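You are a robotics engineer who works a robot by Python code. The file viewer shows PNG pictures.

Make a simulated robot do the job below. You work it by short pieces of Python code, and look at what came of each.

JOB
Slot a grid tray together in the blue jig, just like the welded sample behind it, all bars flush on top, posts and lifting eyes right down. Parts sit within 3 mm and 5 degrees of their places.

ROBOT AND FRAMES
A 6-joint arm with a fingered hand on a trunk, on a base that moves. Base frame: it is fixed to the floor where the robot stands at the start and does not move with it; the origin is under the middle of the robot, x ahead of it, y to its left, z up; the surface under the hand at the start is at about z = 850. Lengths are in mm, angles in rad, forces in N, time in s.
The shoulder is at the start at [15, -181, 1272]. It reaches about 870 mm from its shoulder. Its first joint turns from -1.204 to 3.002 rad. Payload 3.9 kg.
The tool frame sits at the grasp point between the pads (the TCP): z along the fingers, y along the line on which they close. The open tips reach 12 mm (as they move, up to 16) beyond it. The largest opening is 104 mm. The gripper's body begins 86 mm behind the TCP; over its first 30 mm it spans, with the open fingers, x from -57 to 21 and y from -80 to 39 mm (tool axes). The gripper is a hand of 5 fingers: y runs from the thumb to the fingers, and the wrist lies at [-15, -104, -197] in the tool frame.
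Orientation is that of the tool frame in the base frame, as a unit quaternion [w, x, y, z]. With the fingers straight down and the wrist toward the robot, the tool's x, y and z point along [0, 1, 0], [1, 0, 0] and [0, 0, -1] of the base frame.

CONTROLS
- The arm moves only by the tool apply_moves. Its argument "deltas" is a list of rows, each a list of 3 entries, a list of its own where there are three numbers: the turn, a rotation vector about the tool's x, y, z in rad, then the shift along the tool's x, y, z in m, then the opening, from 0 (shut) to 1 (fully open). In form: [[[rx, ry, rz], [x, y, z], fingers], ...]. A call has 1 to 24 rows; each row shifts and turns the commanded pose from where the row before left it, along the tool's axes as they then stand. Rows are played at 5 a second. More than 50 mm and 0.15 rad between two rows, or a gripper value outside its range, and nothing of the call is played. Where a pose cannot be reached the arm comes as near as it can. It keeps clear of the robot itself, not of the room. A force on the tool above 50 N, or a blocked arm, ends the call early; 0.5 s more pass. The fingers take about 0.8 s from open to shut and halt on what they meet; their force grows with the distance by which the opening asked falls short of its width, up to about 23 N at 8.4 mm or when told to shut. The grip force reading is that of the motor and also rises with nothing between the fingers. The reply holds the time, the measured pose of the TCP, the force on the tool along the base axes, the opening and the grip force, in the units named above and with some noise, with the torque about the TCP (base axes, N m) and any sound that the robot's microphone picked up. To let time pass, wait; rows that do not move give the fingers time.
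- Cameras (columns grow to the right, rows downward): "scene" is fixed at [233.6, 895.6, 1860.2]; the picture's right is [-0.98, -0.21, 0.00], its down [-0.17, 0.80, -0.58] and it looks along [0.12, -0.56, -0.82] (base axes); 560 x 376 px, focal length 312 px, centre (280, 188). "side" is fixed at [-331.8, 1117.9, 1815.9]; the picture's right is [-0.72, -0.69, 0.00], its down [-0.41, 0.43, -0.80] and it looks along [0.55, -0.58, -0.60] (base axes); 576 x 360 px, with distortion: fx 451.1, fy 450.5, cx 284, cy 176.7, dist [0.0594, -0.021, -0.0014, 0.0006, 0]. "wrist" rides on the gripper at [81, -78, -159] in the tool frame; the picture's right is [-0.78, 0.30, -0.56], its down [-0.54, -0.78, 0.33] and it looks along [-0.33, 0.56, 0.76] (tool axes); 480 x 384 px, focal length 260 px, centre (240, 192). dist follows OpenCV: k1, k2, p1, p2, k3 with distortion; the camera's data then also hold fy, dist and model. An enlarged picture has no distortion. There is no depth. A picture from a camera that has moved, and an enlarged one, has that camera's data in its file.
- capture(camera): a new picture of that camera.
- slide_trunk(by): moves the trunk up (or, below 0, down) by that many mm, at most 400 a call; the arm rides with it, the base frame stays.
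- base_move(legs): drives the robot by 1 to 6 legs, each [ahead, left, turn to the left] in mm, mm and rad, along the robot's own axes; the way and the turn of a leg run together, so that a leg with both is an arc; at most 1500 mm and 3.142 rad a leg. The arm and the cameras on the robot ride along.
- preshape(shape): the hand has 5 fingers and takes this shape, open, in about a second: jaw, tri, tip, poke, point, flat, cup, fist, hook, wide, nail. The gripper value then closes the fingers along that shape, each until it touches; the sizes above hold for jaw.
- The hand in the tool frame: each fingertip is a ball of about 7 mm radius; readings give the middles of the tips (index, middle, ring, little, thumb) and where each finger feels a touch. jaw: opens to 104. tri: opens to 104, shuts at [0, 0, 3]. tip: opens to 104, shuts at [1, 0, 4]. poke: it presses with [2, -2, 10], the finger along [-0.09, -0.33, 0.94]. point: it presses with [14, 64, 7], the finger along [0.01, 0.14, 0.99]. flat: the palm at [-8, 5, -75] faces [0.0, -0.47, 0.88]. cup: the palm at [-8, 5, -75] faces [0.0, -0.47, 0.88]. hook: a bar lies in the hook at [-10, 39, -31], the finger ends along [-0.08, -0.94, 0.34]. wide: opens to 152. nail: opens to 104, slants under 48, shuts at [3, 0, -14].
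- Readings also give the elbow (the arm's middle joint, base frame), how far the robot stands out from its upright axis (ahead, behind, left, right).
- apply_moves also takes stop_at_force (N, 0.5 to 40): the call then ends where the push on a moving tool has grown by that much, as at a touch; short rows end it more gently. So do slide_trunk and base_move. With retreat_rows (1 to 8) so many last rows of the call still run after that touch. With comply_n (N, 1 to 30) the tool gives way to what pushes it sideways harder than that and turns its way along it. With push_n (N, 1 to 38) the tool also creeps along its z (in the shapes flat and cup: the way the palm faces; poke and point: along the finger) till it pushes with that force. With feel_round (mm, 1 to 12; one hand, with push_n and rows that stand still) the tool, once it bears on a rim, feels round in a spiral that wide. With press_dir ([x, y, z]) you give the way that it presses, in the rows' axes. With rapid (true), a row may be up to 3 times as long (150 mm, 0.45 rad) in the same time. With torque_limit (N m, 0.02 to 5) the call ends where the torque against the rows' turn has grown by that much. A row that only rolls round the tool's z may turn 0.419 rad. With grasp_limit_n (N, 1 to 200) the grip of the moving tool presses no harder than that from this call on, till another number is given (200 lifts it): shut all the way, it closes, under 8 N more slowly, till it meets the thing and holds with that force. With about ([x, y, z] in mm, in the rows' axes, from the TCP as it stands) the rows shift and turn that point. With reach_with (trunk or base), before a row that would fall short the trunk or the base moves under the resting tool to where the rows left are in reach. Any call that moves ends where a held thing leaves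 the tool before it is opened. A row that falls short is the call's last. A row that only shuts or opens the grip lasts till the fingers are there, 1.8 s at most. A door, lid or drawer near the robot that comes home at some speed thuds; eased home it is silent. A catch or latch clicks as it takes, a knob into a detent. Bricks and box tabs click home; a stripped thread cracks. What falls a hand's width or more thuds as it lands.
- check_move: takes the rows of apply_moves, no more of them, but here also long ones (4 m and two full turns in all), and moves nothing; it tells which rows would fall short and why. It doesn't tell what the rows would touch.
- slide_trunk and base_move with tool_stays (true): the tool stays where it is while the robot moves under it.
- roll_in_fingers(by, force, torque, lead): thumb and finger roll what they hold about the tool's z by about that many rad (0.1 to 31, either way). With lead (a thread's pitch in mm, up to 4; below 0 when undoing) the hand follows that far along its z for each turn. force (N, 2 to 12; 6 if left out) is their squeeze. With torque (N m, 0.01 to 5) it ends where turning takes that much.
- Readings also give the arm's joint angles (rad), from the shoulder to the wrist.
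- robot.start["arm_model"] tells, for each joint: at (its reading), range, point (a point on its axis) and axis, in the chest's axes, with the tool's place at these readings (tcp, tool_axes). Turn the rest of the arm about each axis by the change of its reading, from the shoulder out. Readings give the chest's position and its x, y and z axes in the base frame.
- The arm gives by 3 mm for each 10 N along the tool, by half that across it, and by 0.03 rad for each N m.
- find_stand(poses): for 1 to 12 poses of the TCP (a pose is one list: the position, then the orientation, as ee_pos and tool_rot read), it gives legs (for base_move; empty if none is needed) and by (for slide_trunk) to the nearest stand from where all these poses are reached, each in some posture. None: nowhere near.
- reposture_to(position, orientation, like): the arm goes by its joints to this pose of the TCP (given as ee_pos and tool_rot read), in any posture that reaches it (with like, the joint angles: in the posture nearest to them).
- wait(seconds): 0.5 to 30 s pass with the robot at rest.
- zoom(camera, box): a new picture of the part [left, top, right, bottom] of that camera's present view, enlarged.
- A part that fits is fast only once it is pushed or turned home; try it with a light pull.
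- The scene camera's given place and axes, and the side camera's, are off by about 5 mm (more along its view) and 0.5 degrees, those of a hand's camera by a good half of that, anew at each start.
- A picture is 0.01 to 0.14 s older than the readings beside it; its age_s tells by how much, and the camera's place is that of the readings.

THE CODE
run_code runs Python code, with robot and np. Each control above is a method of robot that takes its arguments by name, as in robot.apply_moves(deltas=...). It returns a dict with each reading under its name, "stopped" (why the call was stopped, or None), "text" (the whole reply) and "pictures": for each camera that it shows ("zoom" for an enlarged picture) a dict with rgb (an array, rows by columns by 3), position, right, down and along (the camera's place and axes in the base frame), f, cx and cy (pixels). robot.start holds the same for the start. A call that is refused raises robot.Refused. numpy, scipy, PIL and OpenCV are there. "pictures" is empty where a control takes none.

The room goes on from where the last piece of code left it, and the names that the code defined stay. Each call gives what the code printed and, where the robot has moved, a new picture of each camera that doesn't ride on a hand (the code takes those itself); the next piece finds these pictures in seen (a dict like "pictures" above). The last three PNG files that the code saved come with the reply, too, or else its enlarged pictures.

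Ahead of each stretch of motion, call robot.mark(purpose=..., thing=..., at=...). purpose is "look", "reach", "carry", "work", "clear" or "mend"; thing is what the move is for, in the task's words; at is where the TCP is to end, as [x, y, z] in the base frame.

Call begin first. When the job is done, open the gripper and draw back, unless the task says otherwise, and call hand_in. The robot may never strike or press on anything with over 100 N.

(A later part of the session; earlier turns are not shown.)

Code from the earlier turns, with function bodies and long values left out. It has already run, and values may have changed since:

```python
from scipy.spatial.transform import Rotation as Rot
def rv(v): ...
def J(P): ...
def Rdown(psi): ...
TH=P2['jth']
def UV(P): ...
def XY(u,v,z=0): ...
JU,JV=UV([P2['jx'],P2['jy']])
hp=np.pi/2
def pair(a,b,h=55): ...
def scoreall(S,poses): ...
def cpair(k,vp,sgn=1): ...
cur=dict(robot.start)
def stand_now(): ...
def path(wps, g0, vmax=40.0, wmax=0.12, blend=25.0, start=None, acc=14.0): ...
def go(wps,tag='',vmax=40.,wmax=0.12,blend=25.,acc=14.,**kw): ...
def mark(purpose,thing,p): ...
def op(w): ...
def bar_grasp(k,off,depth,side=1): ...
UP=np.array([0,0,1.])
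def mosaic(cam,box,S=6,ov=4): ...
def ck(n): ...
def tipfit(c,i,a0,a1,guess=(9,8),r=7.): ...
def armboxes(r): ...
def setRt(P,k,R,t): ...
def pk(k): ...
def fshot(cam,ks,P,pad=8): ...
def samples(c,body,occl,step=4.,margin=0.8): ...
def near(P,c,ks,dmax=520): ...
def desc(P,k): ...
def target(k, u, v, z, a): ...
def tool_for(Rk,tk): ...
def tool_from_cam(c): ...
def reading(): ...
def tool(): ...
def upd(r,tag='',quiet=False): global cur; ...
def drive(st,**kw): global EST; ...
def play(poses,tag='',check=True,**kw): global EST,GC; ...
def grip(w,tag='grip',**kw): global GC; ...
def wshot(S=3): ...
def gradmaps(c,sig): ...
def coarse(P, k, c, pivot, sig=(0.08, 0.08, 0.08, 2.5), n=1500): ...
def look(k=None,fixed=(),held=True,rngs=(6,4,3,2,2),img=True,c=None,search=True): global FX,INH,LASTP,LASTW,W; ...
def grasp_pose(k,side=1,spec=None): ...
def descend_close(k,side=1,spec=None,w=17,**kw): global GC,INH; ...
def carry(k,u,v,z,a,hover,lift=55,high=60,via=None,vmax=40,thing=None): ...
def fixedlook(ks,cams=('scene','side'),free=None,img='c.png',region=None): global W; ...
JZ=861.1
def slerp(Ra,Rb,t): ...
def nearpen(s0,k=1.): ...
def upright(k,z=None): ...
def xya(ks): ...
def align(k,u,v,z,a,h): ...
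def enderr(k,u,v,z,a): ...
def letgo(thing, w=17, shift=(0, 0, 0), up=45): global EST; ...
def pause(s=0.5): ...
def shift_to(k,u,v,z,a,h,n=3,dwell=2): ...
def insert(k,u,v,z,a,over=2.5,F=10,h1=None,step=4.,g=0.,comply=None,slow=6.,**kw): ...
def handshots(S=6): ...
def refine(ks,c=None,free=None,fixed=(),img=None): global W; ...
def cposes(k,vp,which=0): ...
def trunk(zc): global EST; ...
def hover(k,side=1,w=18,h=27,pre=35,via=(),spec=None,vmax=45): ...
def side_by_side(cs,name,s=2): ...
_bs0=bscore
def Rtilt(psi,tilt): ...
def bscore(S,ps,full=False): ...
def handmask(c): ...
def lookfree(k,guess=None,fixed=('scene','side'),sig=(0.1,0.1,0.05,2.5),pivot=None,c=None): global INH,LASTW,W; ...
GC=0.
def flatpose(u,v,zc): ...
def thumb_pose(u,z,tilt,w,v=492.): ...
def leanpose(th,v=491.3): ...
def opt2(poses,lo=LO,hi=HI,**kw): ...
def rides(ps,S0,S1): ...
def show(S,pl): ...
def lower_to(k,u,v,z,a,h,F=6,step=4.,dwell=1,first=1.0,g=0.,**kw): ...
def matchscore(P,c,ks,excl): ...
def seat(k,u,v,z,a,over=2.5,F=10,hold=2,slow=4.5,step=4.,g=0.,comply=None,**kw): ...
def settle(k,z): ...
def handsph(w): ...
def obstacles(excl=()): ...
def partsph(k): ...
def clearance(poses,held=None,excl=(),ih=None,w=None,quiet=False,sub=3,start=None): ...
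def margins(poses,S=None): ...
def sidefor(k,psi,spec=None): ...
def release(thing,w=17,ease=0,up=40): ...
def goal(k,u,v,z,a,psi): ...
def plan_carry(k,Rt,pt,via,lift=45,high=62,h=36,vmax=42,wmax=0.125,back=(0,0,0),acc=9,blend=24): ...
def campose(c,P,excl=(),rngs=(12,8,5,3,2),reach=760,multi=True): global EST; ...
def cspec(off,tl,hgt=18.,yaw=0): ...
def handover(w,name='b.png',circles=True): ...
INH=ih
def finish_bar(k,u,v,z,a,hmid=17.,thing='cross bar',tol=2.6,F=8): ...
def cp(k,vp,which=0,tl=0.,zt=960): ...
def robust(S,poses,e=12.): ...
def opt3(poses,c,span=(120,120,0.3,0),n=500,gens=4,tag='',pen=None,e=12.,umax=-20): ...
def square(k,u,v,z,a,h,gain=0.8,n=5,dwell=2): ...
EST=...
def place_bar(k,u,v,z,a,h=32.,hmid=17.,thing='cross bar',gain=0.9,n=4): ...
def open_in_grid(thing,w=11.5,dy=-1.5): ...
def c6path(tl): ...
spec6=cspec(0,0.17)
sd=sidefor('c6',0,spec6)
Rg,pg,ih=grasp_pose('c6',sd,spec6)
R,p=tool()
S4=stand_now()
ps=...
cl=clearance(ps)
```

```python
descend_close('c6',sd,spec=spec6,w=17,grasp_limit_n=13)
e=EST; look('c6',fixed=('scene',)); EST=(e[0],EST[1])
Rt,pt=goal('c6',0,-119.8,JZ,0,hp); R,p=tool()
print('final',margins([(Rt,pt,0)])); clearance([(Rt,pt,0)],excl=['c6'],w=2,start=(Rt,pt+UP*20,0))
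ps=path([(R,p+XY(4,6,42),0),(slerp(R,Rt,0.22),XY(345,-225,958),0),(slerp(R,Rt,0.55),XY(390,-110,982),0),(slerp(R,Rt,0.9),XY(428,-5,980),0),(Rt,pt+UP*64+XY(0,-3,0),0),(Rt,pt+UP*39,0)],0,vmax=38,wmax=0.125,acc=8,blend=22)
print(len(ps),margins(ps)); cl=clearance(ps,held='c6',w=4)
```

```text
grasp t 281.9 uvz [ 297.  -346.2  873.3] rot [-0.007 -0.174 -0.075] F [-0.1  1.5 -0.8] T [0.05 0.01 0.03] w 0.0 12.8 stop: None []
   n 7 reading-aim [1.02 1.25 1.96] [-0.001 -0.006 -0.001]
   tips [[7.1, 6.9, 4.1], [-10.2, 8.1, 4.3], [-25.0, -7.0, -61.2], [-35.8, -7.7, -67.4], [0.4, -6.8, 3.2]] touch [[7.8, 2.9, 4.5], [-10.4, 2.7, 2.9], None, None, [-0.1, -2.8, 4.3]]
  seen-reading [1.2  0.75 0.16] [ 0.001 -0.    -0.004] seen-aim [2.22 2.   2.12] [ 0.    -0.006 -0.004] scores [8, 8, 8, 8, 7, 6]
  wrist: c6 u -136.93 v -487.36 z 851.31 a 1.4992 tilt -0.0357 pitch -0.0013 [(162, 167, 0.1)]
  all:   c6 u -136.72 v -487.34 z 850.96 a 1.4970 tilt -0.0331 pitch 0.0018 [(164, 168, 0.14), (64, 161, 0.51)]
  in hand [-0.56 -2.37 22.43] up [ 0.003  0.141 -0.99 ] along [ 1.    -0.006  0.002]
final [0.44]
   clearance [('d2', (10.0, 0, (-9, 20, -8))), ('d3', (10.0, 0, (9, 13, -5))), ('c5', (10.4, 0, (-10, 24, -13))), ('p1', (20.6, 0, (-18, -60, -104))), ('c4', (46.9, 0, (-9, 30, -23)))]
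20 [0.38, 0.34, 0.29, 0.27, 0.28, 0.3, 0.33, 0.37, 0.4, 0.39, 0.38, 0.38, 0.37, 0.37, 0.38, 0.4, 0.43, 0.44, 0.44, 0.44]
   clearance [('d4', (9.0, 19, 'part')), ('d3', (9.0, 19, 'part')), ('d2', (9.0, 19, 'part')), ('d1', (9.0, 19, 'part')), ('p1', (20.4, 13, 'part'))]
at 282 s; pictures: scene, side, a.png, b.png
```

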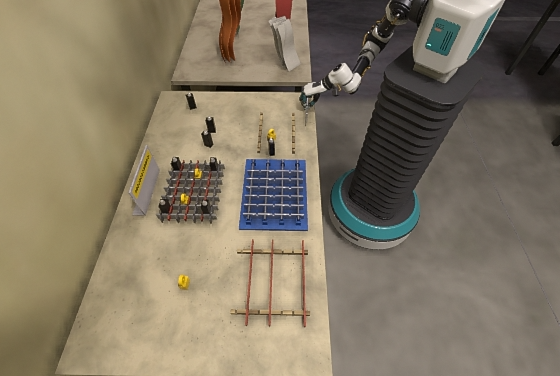

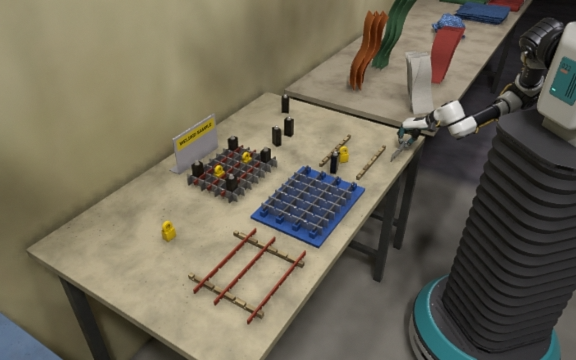

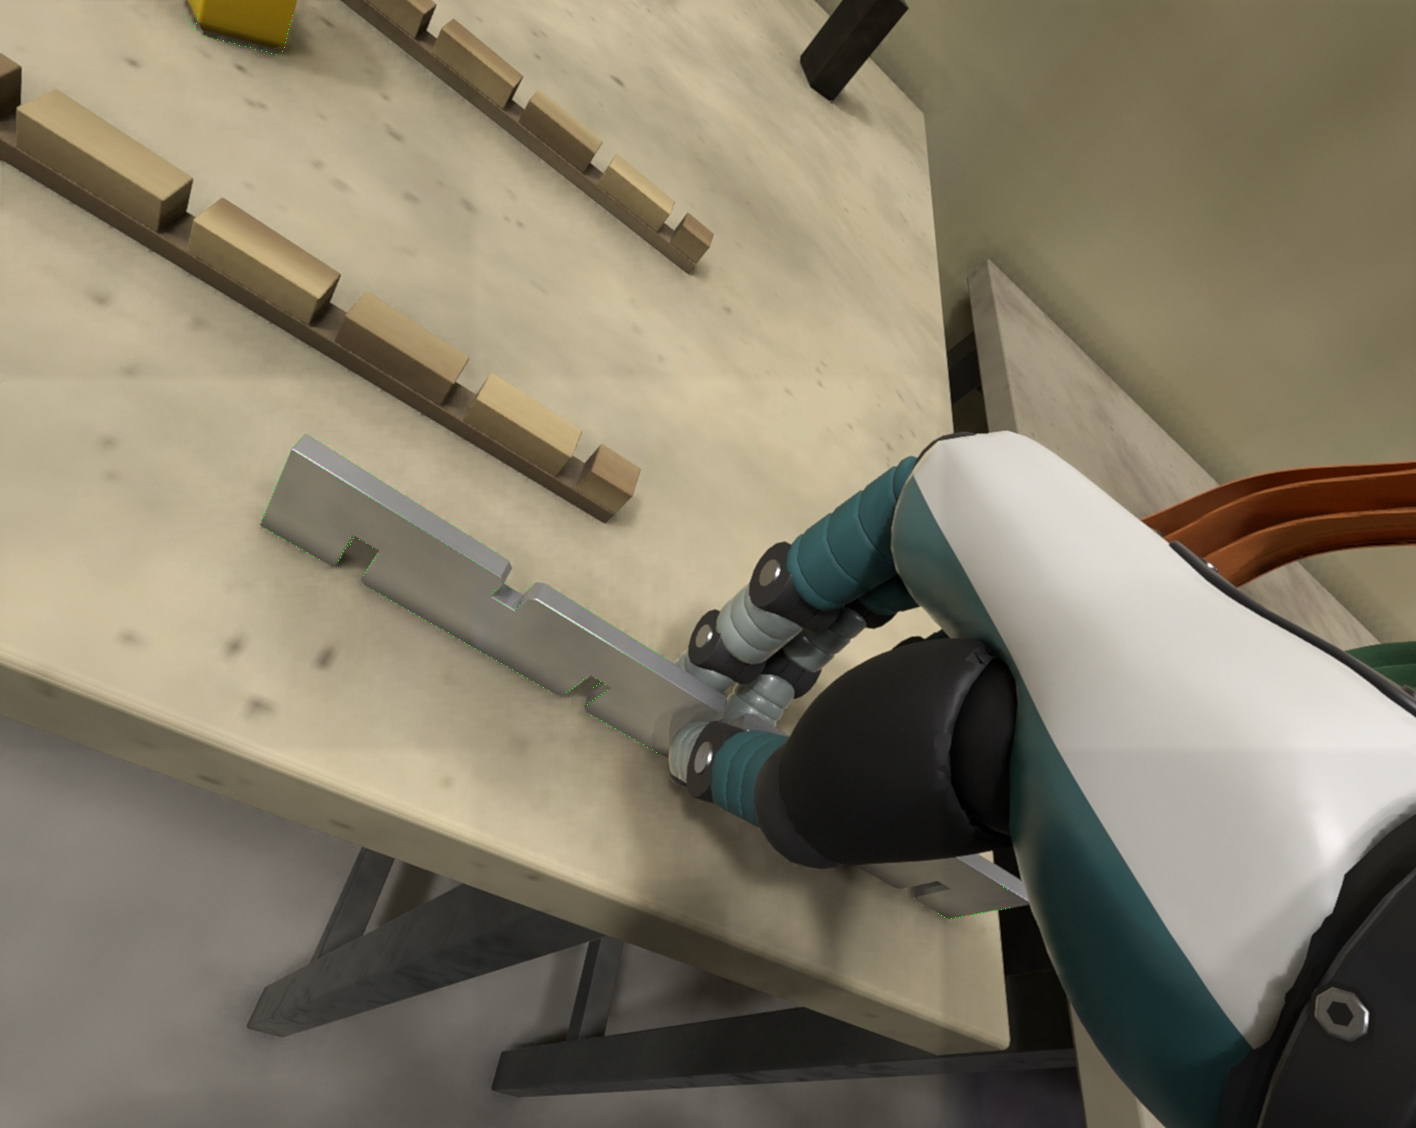

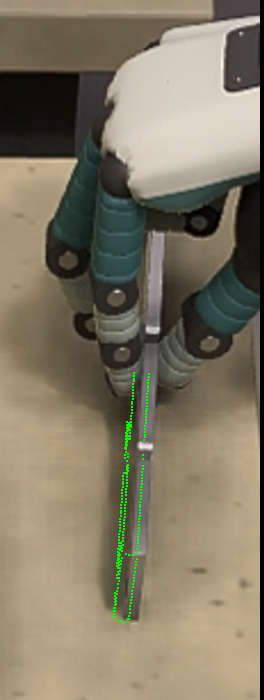

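```python
EST=(e[0],e[1]+UP*0.6); R,p=tool()
ps=path([(R,p+XY(4,6,42),0),(slerp(R,Rt,0.22),XY(345,-225,958),0),(slerp(R,Rt,0.55),XY(390,-110,982),0),(slerp(R,Rt,0.92),XY(428,-5,980),0),(Rt,pt+UP*64+XY(0,-3,0),0),(Rt,pt+UP*39,0)],0,vmax=36,wmax=0.115,acc=7,blend=22)
print(len(ps))
mark('carry','cross bar',pt)
play(ps+[ps[-1]],'carry'); print(cur['fingertips'])
look('c6',fixed=('scene','side')); E=enderr('c6',0,-119.8,JZ,0)
```

```text
22
carry t 287.5 uvz [438.4  21.1 920.7] rot [ 0.098 -0.109  1.554] F [-0.6 -0.1 -1.7] T [-0.02  0.02 -0.02] w 0.0 13.1 stop: None []
   n 23 reading-aim [ 2.54  0.53 -1.94] [-0.01  -0.008 -0.009]
[[7.1, 6.9, 4.1], [-10.2, 8.1, 4.3], [-25.1, -5.6, -65.4], [-37.7, -5.4, -70.0], [-1.2, -7.2, 2.7]]
  seen-reading [-1.89 -1.03 -1.43] [-0.002 -0.001 -0.002] seen-aim [ 0.65 -0.49 -3.37] [-0.011 -0.009 -0.011] scores [900, 898, 896, 892, 890, 877]
  wrist: c6 u 1.92 v -120.31 z 896.57 a 0.0238 tilt -0.0170 pitch 0.0385 [(153, 158, 0.18)]
  all:   c6 u 1.86 v -120.58 z 896.95 a 0.0248 tilt -0.0130 pitch 0.0382 [(155, 160, 0.36), (225, 230, 0.22), (227, 232, 0.28)]
  in hand [-1.57 -2.35 22.21] up [ 0.031  0.115 -0.993] along [ 0.999 -0.045  0.026]
   end errors [[1.77, 1.43, 39.28], [1.96, -2.99, 32.42]]
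at 288 s; pictures: scene, side, a.png, b.png
```

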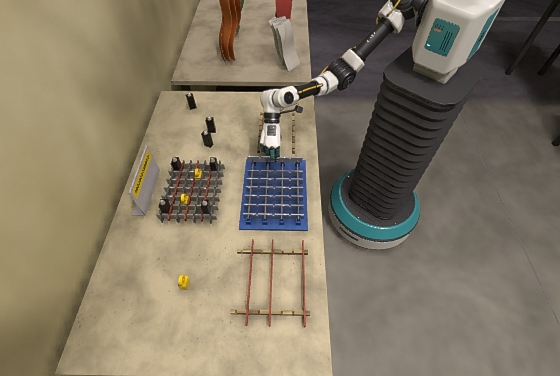

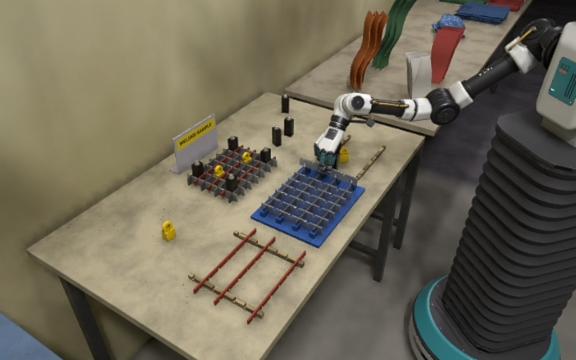

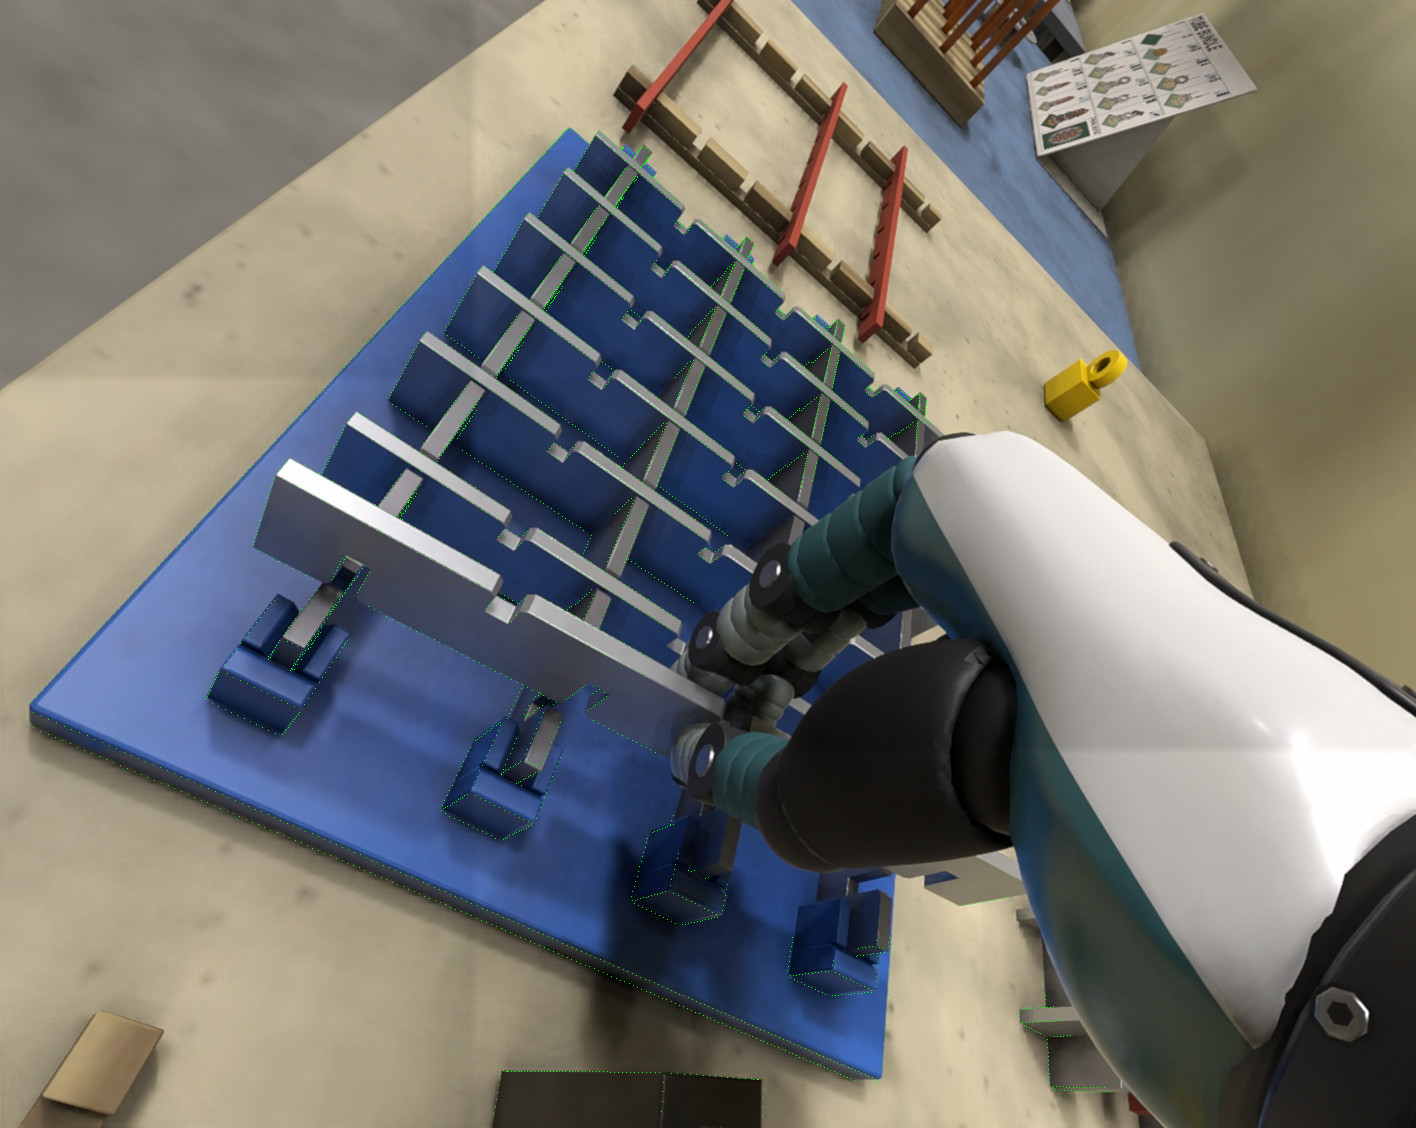

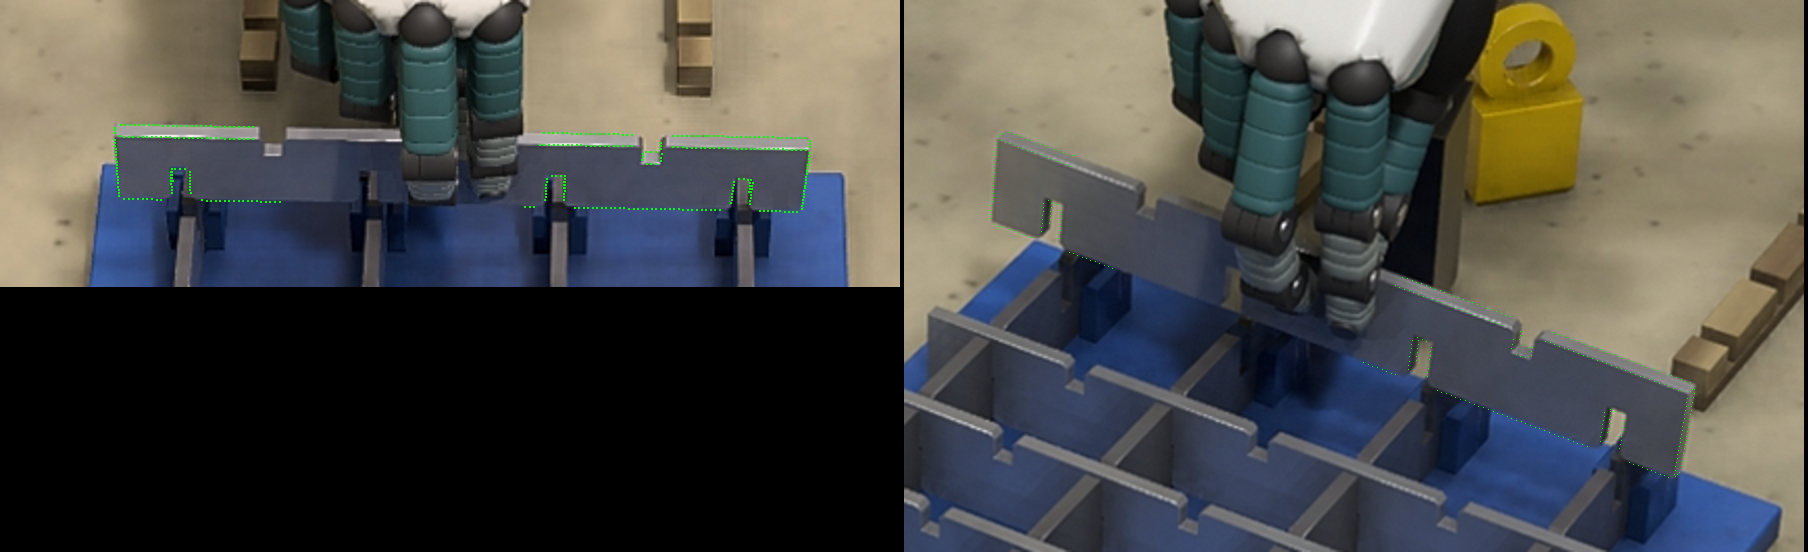

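```python
place_bar('c6',0,-119.7,JZ,0,gain=0.9,h=32.5);
```

```text
align t 288.8 uvz [437.5  23.1 917.7] rot [ 0.123 -0.065  1.534] F [ 0.2  0.5 -2.5] T [0.   0.   0.01] w 0.0 13.1 stop: None []
   n 6 reading-aim [1.97 1.83 1.73] [0.004 0.007 0.007]
   tips [[7.1, 6.9, 4.1], [-10.2, 8.1, 4.3], [-25.1, -5.6, -65.4], [-37.7, -5.4, -70.0], [-1.2, -7.2, 2.7]]
  seen-reading [-1.41 -0.27 -1.37] [-0.    -0.001 -0.004] seen-aim [0.57 1.56 0.36] [0.004 0.006 0.004] scores [913, 912, 906, 899, 895, 882]
  wrist: c6 u 0.54 v -117.75 z 893.58 a 0.0040 tilt -0.0091 pitch -0.0035 [(147, 156, 0.17)]
  all:   c6 u 0.53 v -117.95 z 893.89 a 0.0047 tilt -0.0055 pitch -0.0035 [(149, 158, 0.33), (238, 241, 0.2), (228, 231, 0.29)]
  in hand [-1.67 -2.25 22.29] up [ 0.034  0.114 -0.993] along [ 0.999 -0.044  0.029]
   end errors [[0.53, 2.18, 32.47], [0.53, 1.33, 33.1]]
lower t 290.4 uvz [437.3  21.8 903. ] rot [ 0.11  -0.067  1.533] F [ 0.7 -0.6  0.7] T [-0.03 -0.04 -0.03] w 0.0 12.9 stop: None []
   n 7 reading-aim [1.77 0.62 2.46] [-0.001 -0.004  0.006]
   tips [[9.5, 5.9, 4.5], [-10.2, 8.1, 4.3], [-24.8, -4.1, -66.3], [-37.7, -5.4, -70.0], [0.6, -8.9, 3.0]]
  seen-reading [-1.35 -0.85 -1.7 ] [-0.002 -0.001 -0.002] seen-aim [ 0.42 -0.23  0.76] [-0.003 -0.005  0.004] scores [926, 925, 924, 920, 884, 879]
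  wrist: c6 u -0.36 v -119.95 z 878.70 a 0.0457 tilt -0.0218 pitch -0.0291 [(142, 151, 0.23)]
  all:   c6 u -0.38 v -120.21 z 878.97 a 0.0446 tilt -0.0193 pitch -0.0286 [(138, 149, 0.36), (228, 230, 0.23), (209, 211, 0.25)]
  in hand [-0.75 -2.49 22.18] up [-0.002  0.094 -0.996] along [ 0.997 -0.081 -0.01 ]
   end errors [[-0.5, 3.53, 15.3], [-0.25, -4.55, 20.44]]
at 290 s; pictures: scene, side, a.png, b.png
```

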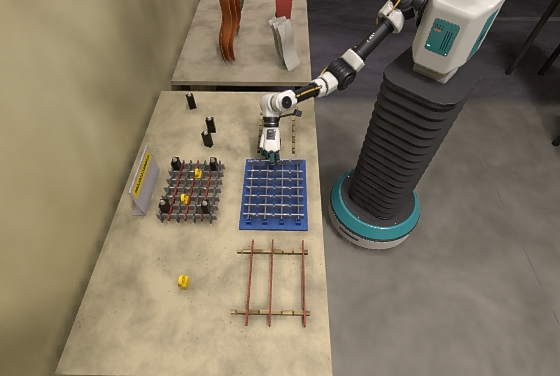

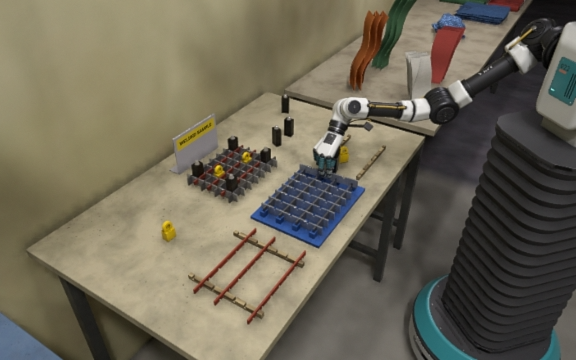

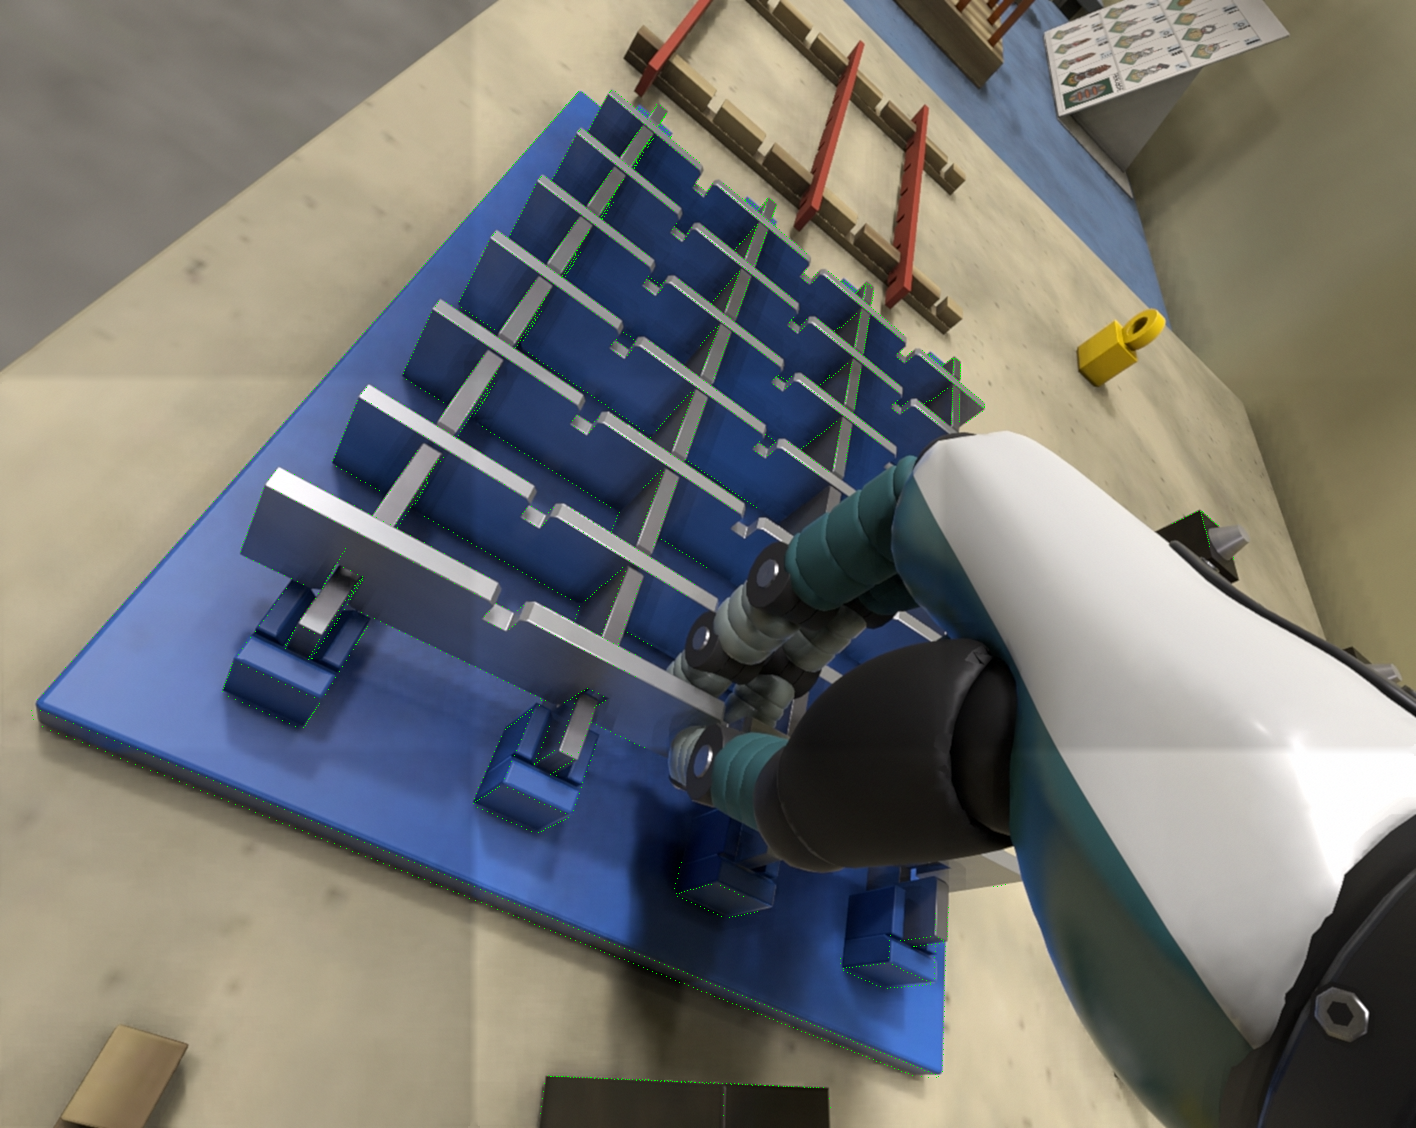

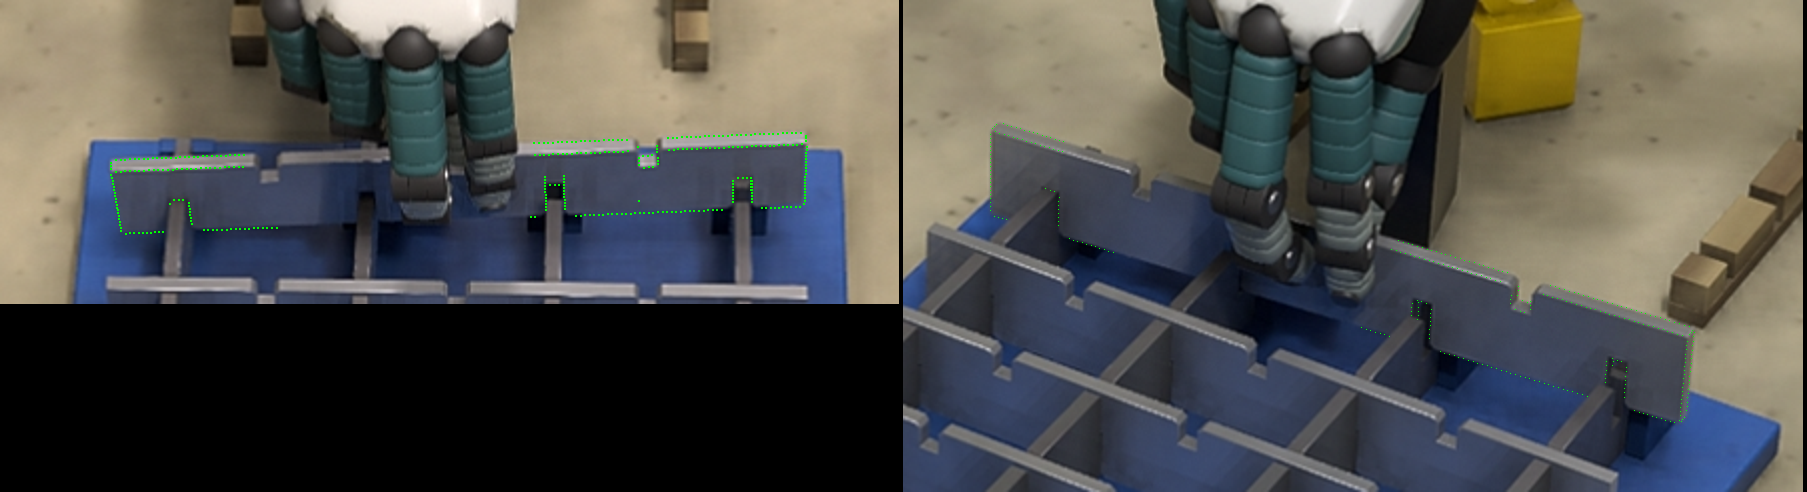

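```python
mark('mend','cross bar caught on a socket',tool_for(*target('c6',0,-119.6,JZ,0))[1])
Rk,tk=target('c6',0,-119.6,JZ,0); Rt,pt=tool_for(Rk,tk); R,p=tool()
# the pitch comes from the contact: take out only half of it
e=Rot.from_matrix(Rt@R.T).as_rotvec(); eu=UV(e); Rt2=rv(XY(eu[0],0.6*eu[1],0.9*eu[2]))@R; pe=tk+UP*23-Rt2@INH[1]
play([(slerp(R,Rt2,t),p+(pe-p)*s,0.) for t,s in((0.05,0.5),(0.35,0.85),(0.75,1),(1,1),(1,1),(1,1))],'ease'); print(cur['fingertips'])
look('c6',fixed=('scene','side')); E=enderr('c6',0,-119.6,JZ,0)
```

```text
ease t 291.7 uvz [437.4  23.7 907.5] rot [ 0.082 -0.069  1.489] F [-0.3  0.7 -1.5] T [ 0.03 -0.04  0.01] w 0.0 13.0 stop: None []
   n 6 reading-aim [1.52 1.71 1.08] [ 0.004  0.003 -0.003]
[[9.5, 5.9, 4.5], [-8.5, 7.2, 4.1], [-24.8, -4.1, -66.3], [-37.7, -5.4, -70.0], [0.6, -8.9, 3.0]]
  seen-reading [-1.51 -1.64 -1.86] [-0.004  0.001 -0.002] seen-aim [ 0.01  0.07 -0.78] [-0.     0.004 -0.005] scores [964, 962, 961, 954, 918, 918]
  wrist: c6 u 0.15 v -119.10 z 883.06 a 0.0048 tilt -0.0190 pitch -0.0006 [(139, 145, 0.23)]
  all:   c6 u 0.11 v -119.15 z 882.93 a 0.0048 tilt -0.0148 pitch -0.0013 [(144, 149, 0.33), (234, 236, 0.22), (219, 223, 0.21)]
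  in hand [-0.91 -2.13 22.6 ] up [ 0.011  0.078 -0.997] along [ 0.996 -0.087  0.004]
   end errors [[0.11, 0.89, 21.71], [0.11, 0.02, 21.95]]
at 292 s; pictures: scene, side, a.png, b.png
```

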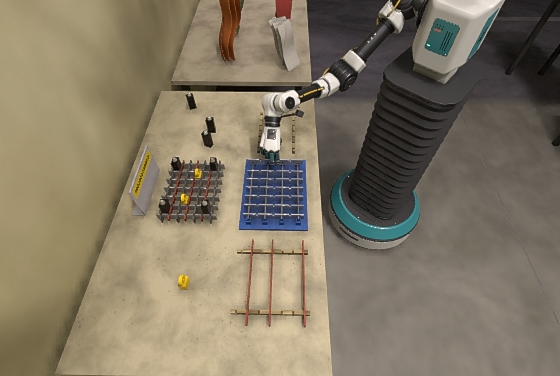

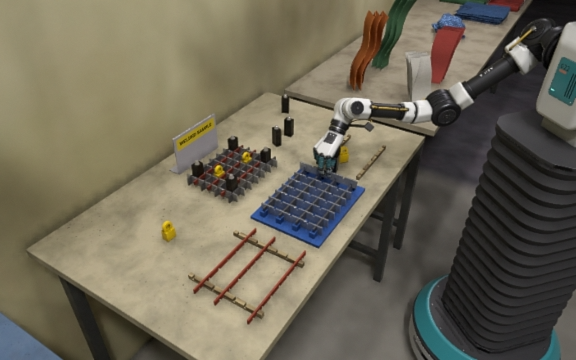

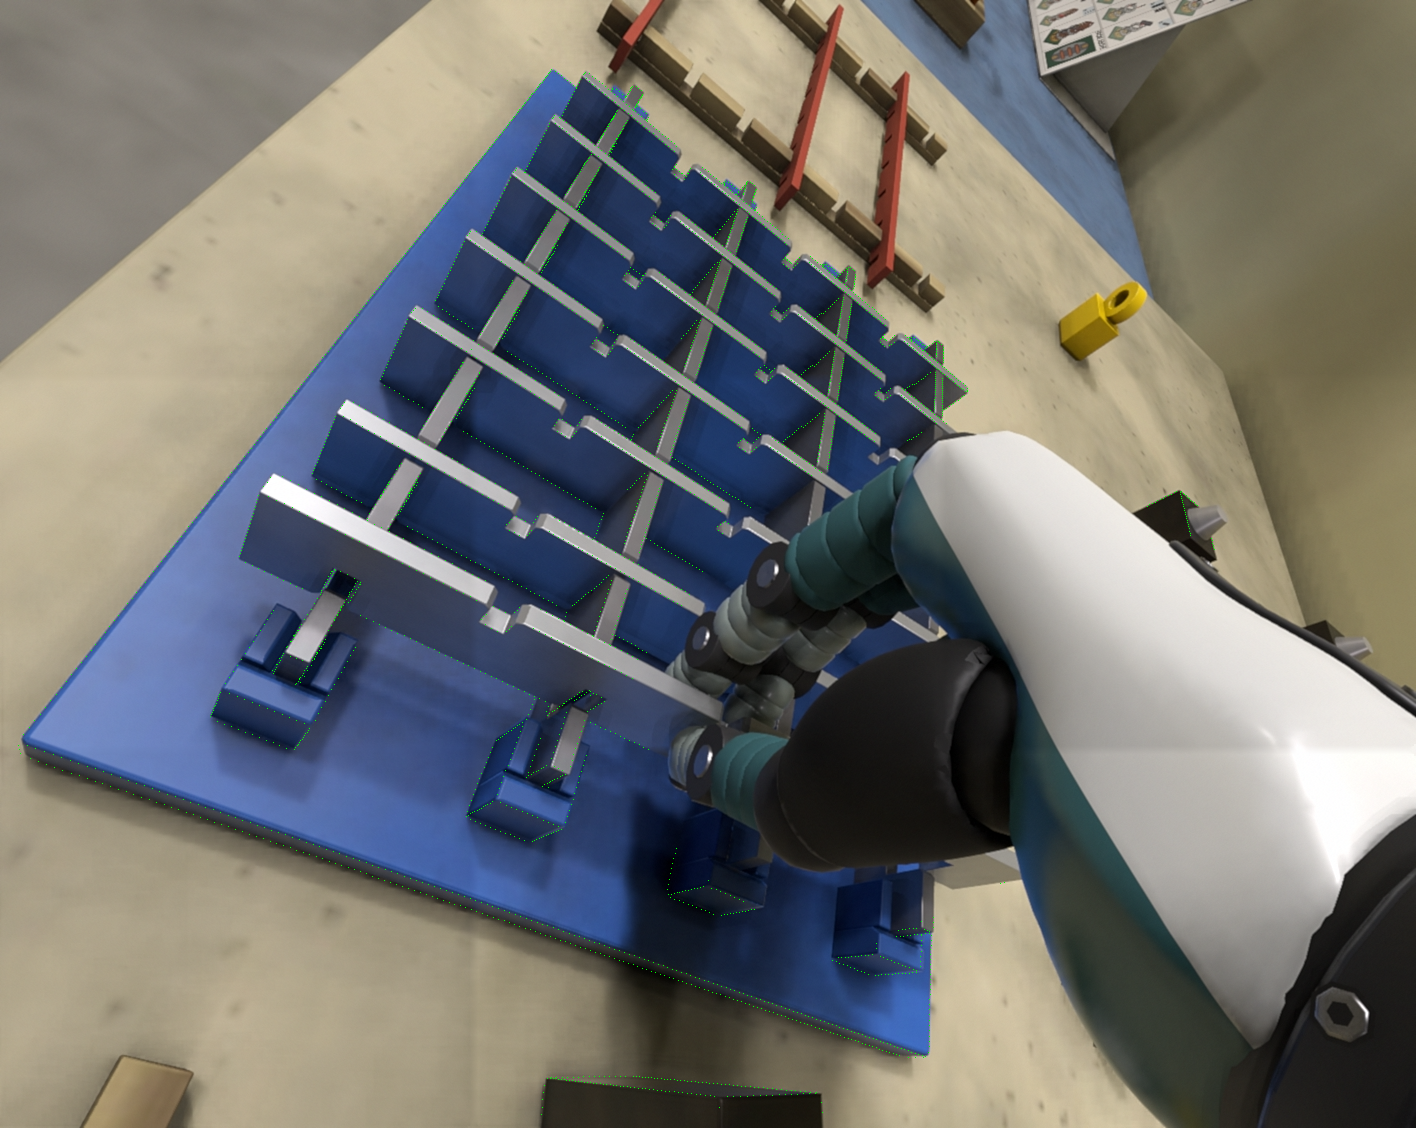

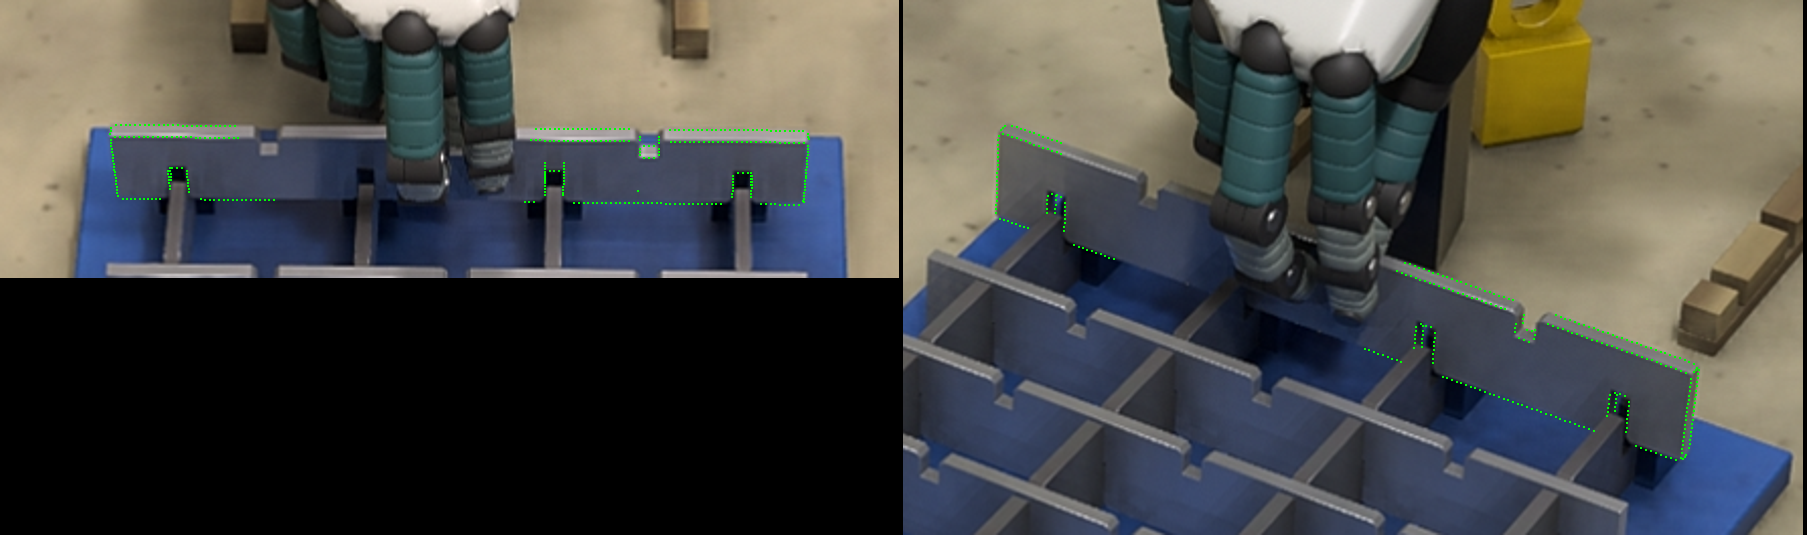

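```python
mark('work','cross bar',tool_for(*target('c6',0,-119.6,JZ,0))[1])
seat('c6',0,-119.6,JZ,0,over=2.,F=7,hold=1,slow=9.)
look('c6',fixed=('scene','side')); E=enderr('c6',0,-119.6,JZ,0)
```

```text
seat t 294.4 uvz [436.4  22.7 884.7] rot [ 0.066 -0.059  1.491] F [ 1.2 -1.3  1.4] T [-0.01  0.01 -0.03] w 0.0 13.6 stop: None []
   n 11 reading-aim [0.63 0.73 2.89] [ 0.002 -0.003  0.008]
   tips [[9.5, 5.9, 4.5], [-8.5, 7.2, 4.1], [-24.8, -4.1, -66.3], [-37.7, -5.4, -70.0], [0.6, -8.9, 3.0]]
  seen-reading [-1.25 -0.6  -0.64] [-0.003 -0.001 -0.002] seen-aim [-0.62  0.12  2.25] [-0.001 -0.004  0.006] scores [956, 922, 913, 908, 852, 692]
  wrist: c6 u -0.58 v -120.34 z 861.09 a 0.0019 tilt 0.0418 pitch 0.0026 [(105, 116, 0.25)]
  all:   c6 u -0.68 v -120.50 z 861.56 a 0.0018 tilt 0.0346 pitch 0.0009 [(108, 121, 0.39), (208, 213, 0.22), (178, 180, 0.16)]
  in hand [-0.83 -3.13 22.32] up [ 0.01   0.112 -0.994] along [ 0.997 -0.083  0.001]
   end errors [[-0.68, -0.75, 0.54], [-0.68, -1.06, 0.38]]
at 294 s; pictures: scene, side, a.png, b.png
```

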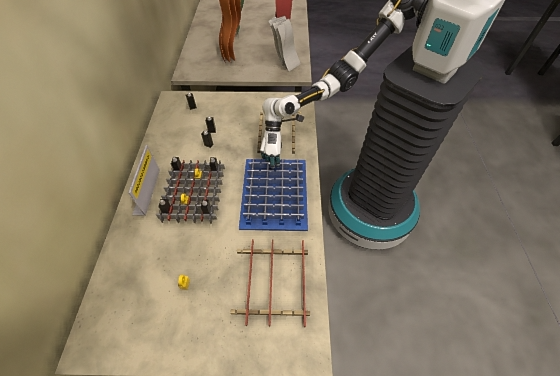

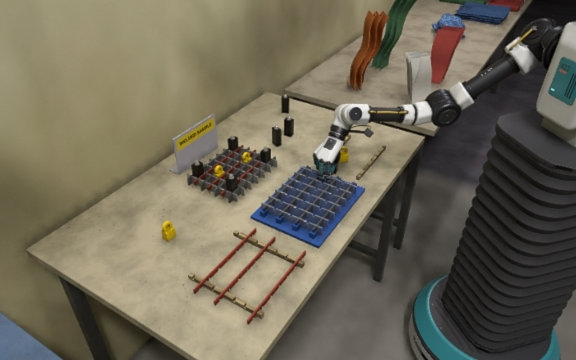

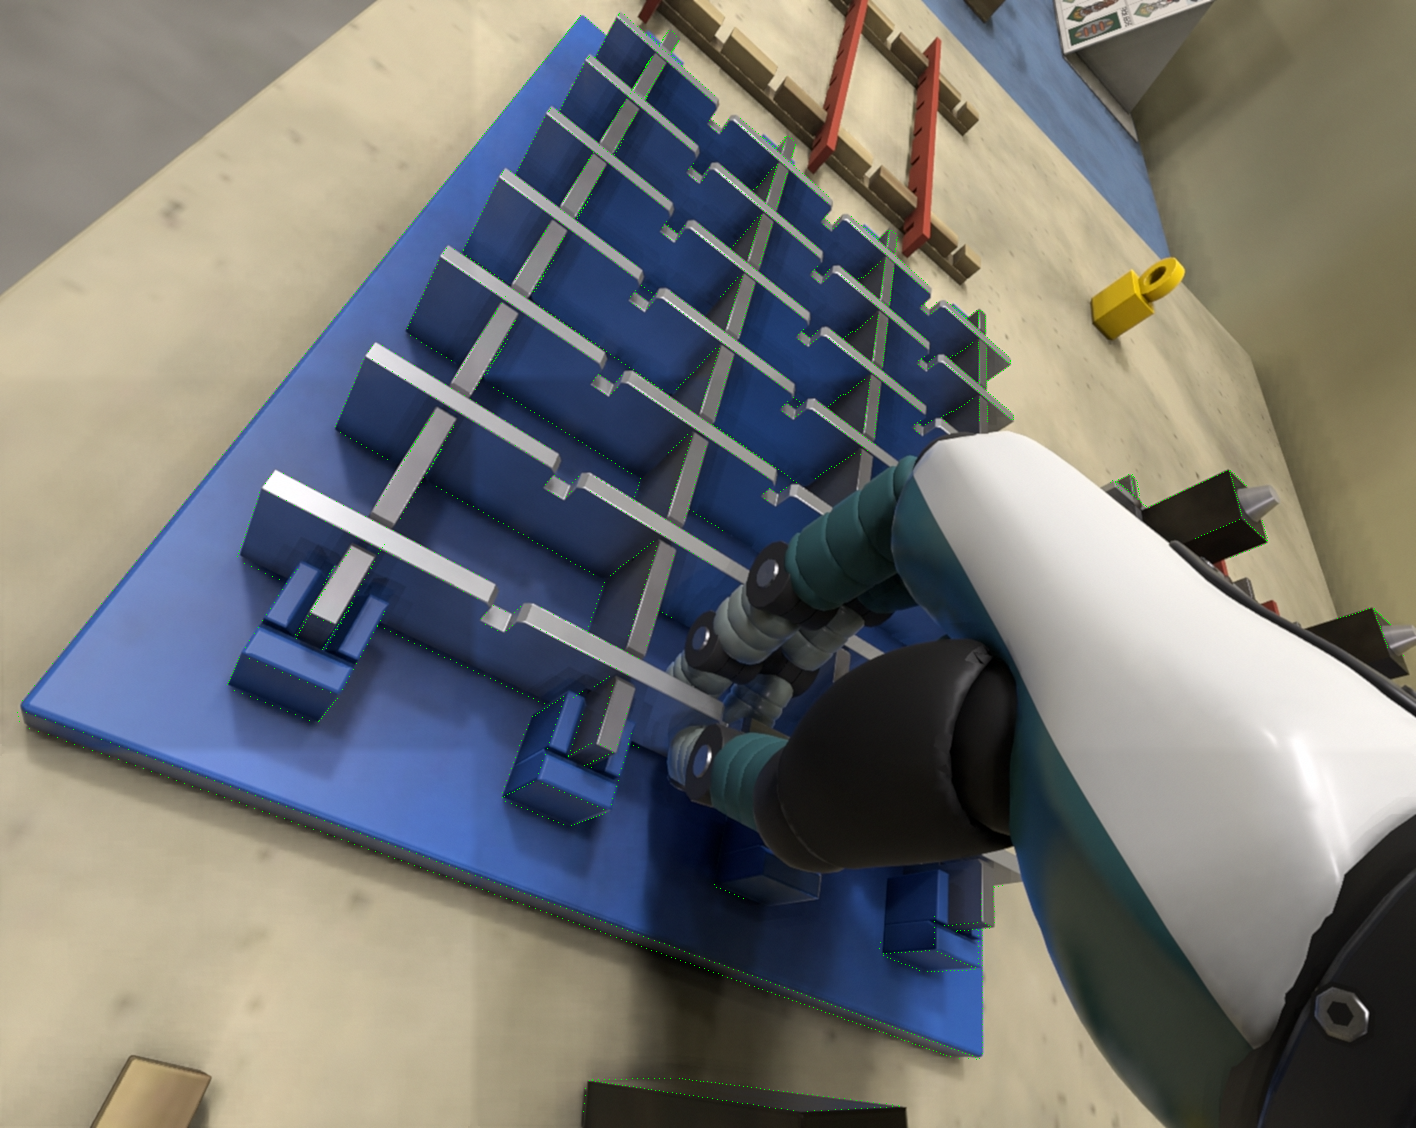

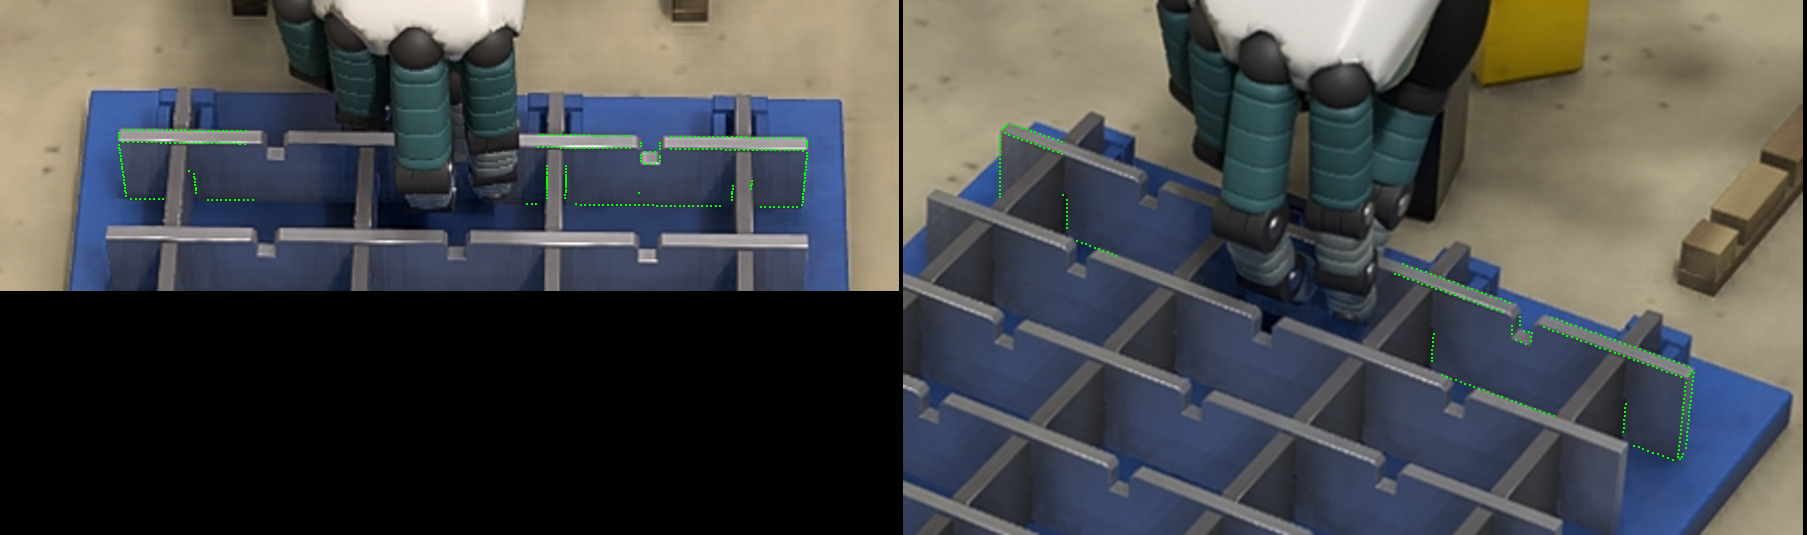

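```python
def Rpose(ps):
    R=Rtilt(ps[3],ps[4] if len(ps)>4 else 0.)
    return R@rv([0,ps[5],0]) if len(ps)>5 else R
def bscore(S,ps,full=False): return _bs0(S,tuple(ps[:4]),full,Rt=Rpose(ps))
print(UV(Rot.from_matrix(Rpose((0,0,0,0,0,-0.16))@Rdown(TH).T).as_rotvec()))
def rp(ua,ub,tl=0.03,off=20):
    ro=-0.15*np.sign(off)
    return [(ua,492+off,869,0,tl),(ua,492+off,925,0,tl,ro),(JU+ub,JV+off,889,0,tl,ro),(JU+ub,JV+off,930,0,tl,ro),(JU+ub,JV+off,905,0.12,tl,ro),(JU+ub,JV+off,905,-0.12,tl,ro),((ua+JU+ub)/2,330,935,0,tl,ro)]
allr=lambda **k: rp(506.7,60,**k)+rp(436.4,0,**k)+rp(331.6,-60,**k)
for off in(20,-20):
    opt3(allr(off=off),(-220,450,0.5,1329),span=(200,250,0.6,0),tag=f'reds {off} same chest',e=8.,n=900)
    opt3(allr(off=off),(-280,450,0.5,1230),span=(200,250,0.6,100),tag=f'reds {off} free chest',e=8.,n=900)
```

```text
[-0.16  0.    0.  ]
   reds 20 same chest [-267.37  539.5     0.54 1329.  ] -0.056 [331.6  512.   925.     0.     0.03  -0.15]
   reds 20 free chest [-288.28  529.24    0.4  1130.  ] 0.049 [506.7  512.   925.     0.     0.03  -0.15]
   reds -20 same chest [ -44.34  592.97   -0.08 1329.  ] -0.33 [506.7  472.   869.     0.     0.03]
   reds -20 free chest [-278.91  419.23    0.4  1130.  ] -0.001 [331.6  472.   869.     0.     0.03]
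at 294 s; pictures: none, as the robot has not moved
```

```python
for tl in(0.03,0.15):
  for off in(20,-20):
    for ua,ub in((506.7,60),(436.4,0),(331.6,-60)):
        opt3(rp(ua,ub,tl=tl,off=off),(-230,500,0.5,1329),span=(230,300,0.8,0),tag=f'{ua} {ub} tl {tl} off {off}',e=6.,n=900,gens=4)
```

```text
506.7 60 tl 0.03 off 20 [-258.64  512.06    0.67 1329.  ] 0.396 [496.41 161.19 905.     0.12   0.03  -0.15]
   436.4 0 tl 0.03 off 20 [-326.25  492.59    0.69 1329.  ] 0.407 [436.41 161.19 905.     0.12   0.03  -0.15]
   331.6 -60 tl 0.03 off 20 [-420.52  408.33    0.84 1329.  ] 0.401 [331.6  512.   869.     0.     0.03]
   506.7 60 tl 0.03 off -20 [-246.05  432.11    0.64 1329.  ] 0.362 [496.41 121.19 905.     0.12   0.03   0.15]
   436.4 0 tl 0.03 off -20 [-314.79  404.75    0.7  1329.  ] 0.361 [436.41 121.19 930.     0.     0.03   0.15]
   331.6 -60 tl 0.03 off -20 [-407.7   336.97    0.8  1329.  ] 0.357 [331.6  472.   869.     0.     0.03]
   506.7 60 tl 0.15 off 20 [-272.98  486.94    0.71 1329.  ] 0.391 [496.41 161.19 905.     0.12   0.15  -0.15]
   436.4 0 tl 0.15 off 20 [-338.15  489.39    0.71 1329.  ] 0.385 [436.4  512.   869.     0.     0.15]
   331.6 -60 tl 0.15 off 20 [-440.02  389.59    0.88 1329.  ] 0.392 [331.6  512.   869.     0.     0.15]
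   506.7 60 tl 0.15 off -20 [-259.56  438.59    0.62 1329.  ] 0.336 [506.7  472.   869.     0.     0.15]
   436.4 0 tl 0.15 off -20 [-326.58  417.86    0.68 1329.  ] 0.33 [436.4  472.   869.     0.     0.15]
   331.6 -60 tl 0.15 off -20 [-423.36  341.61    0.78 1329.  ] 0.335 [331.6  472.   869.     0.     0.15]
at 294 s; pictures: none, as the robot has not moved
```

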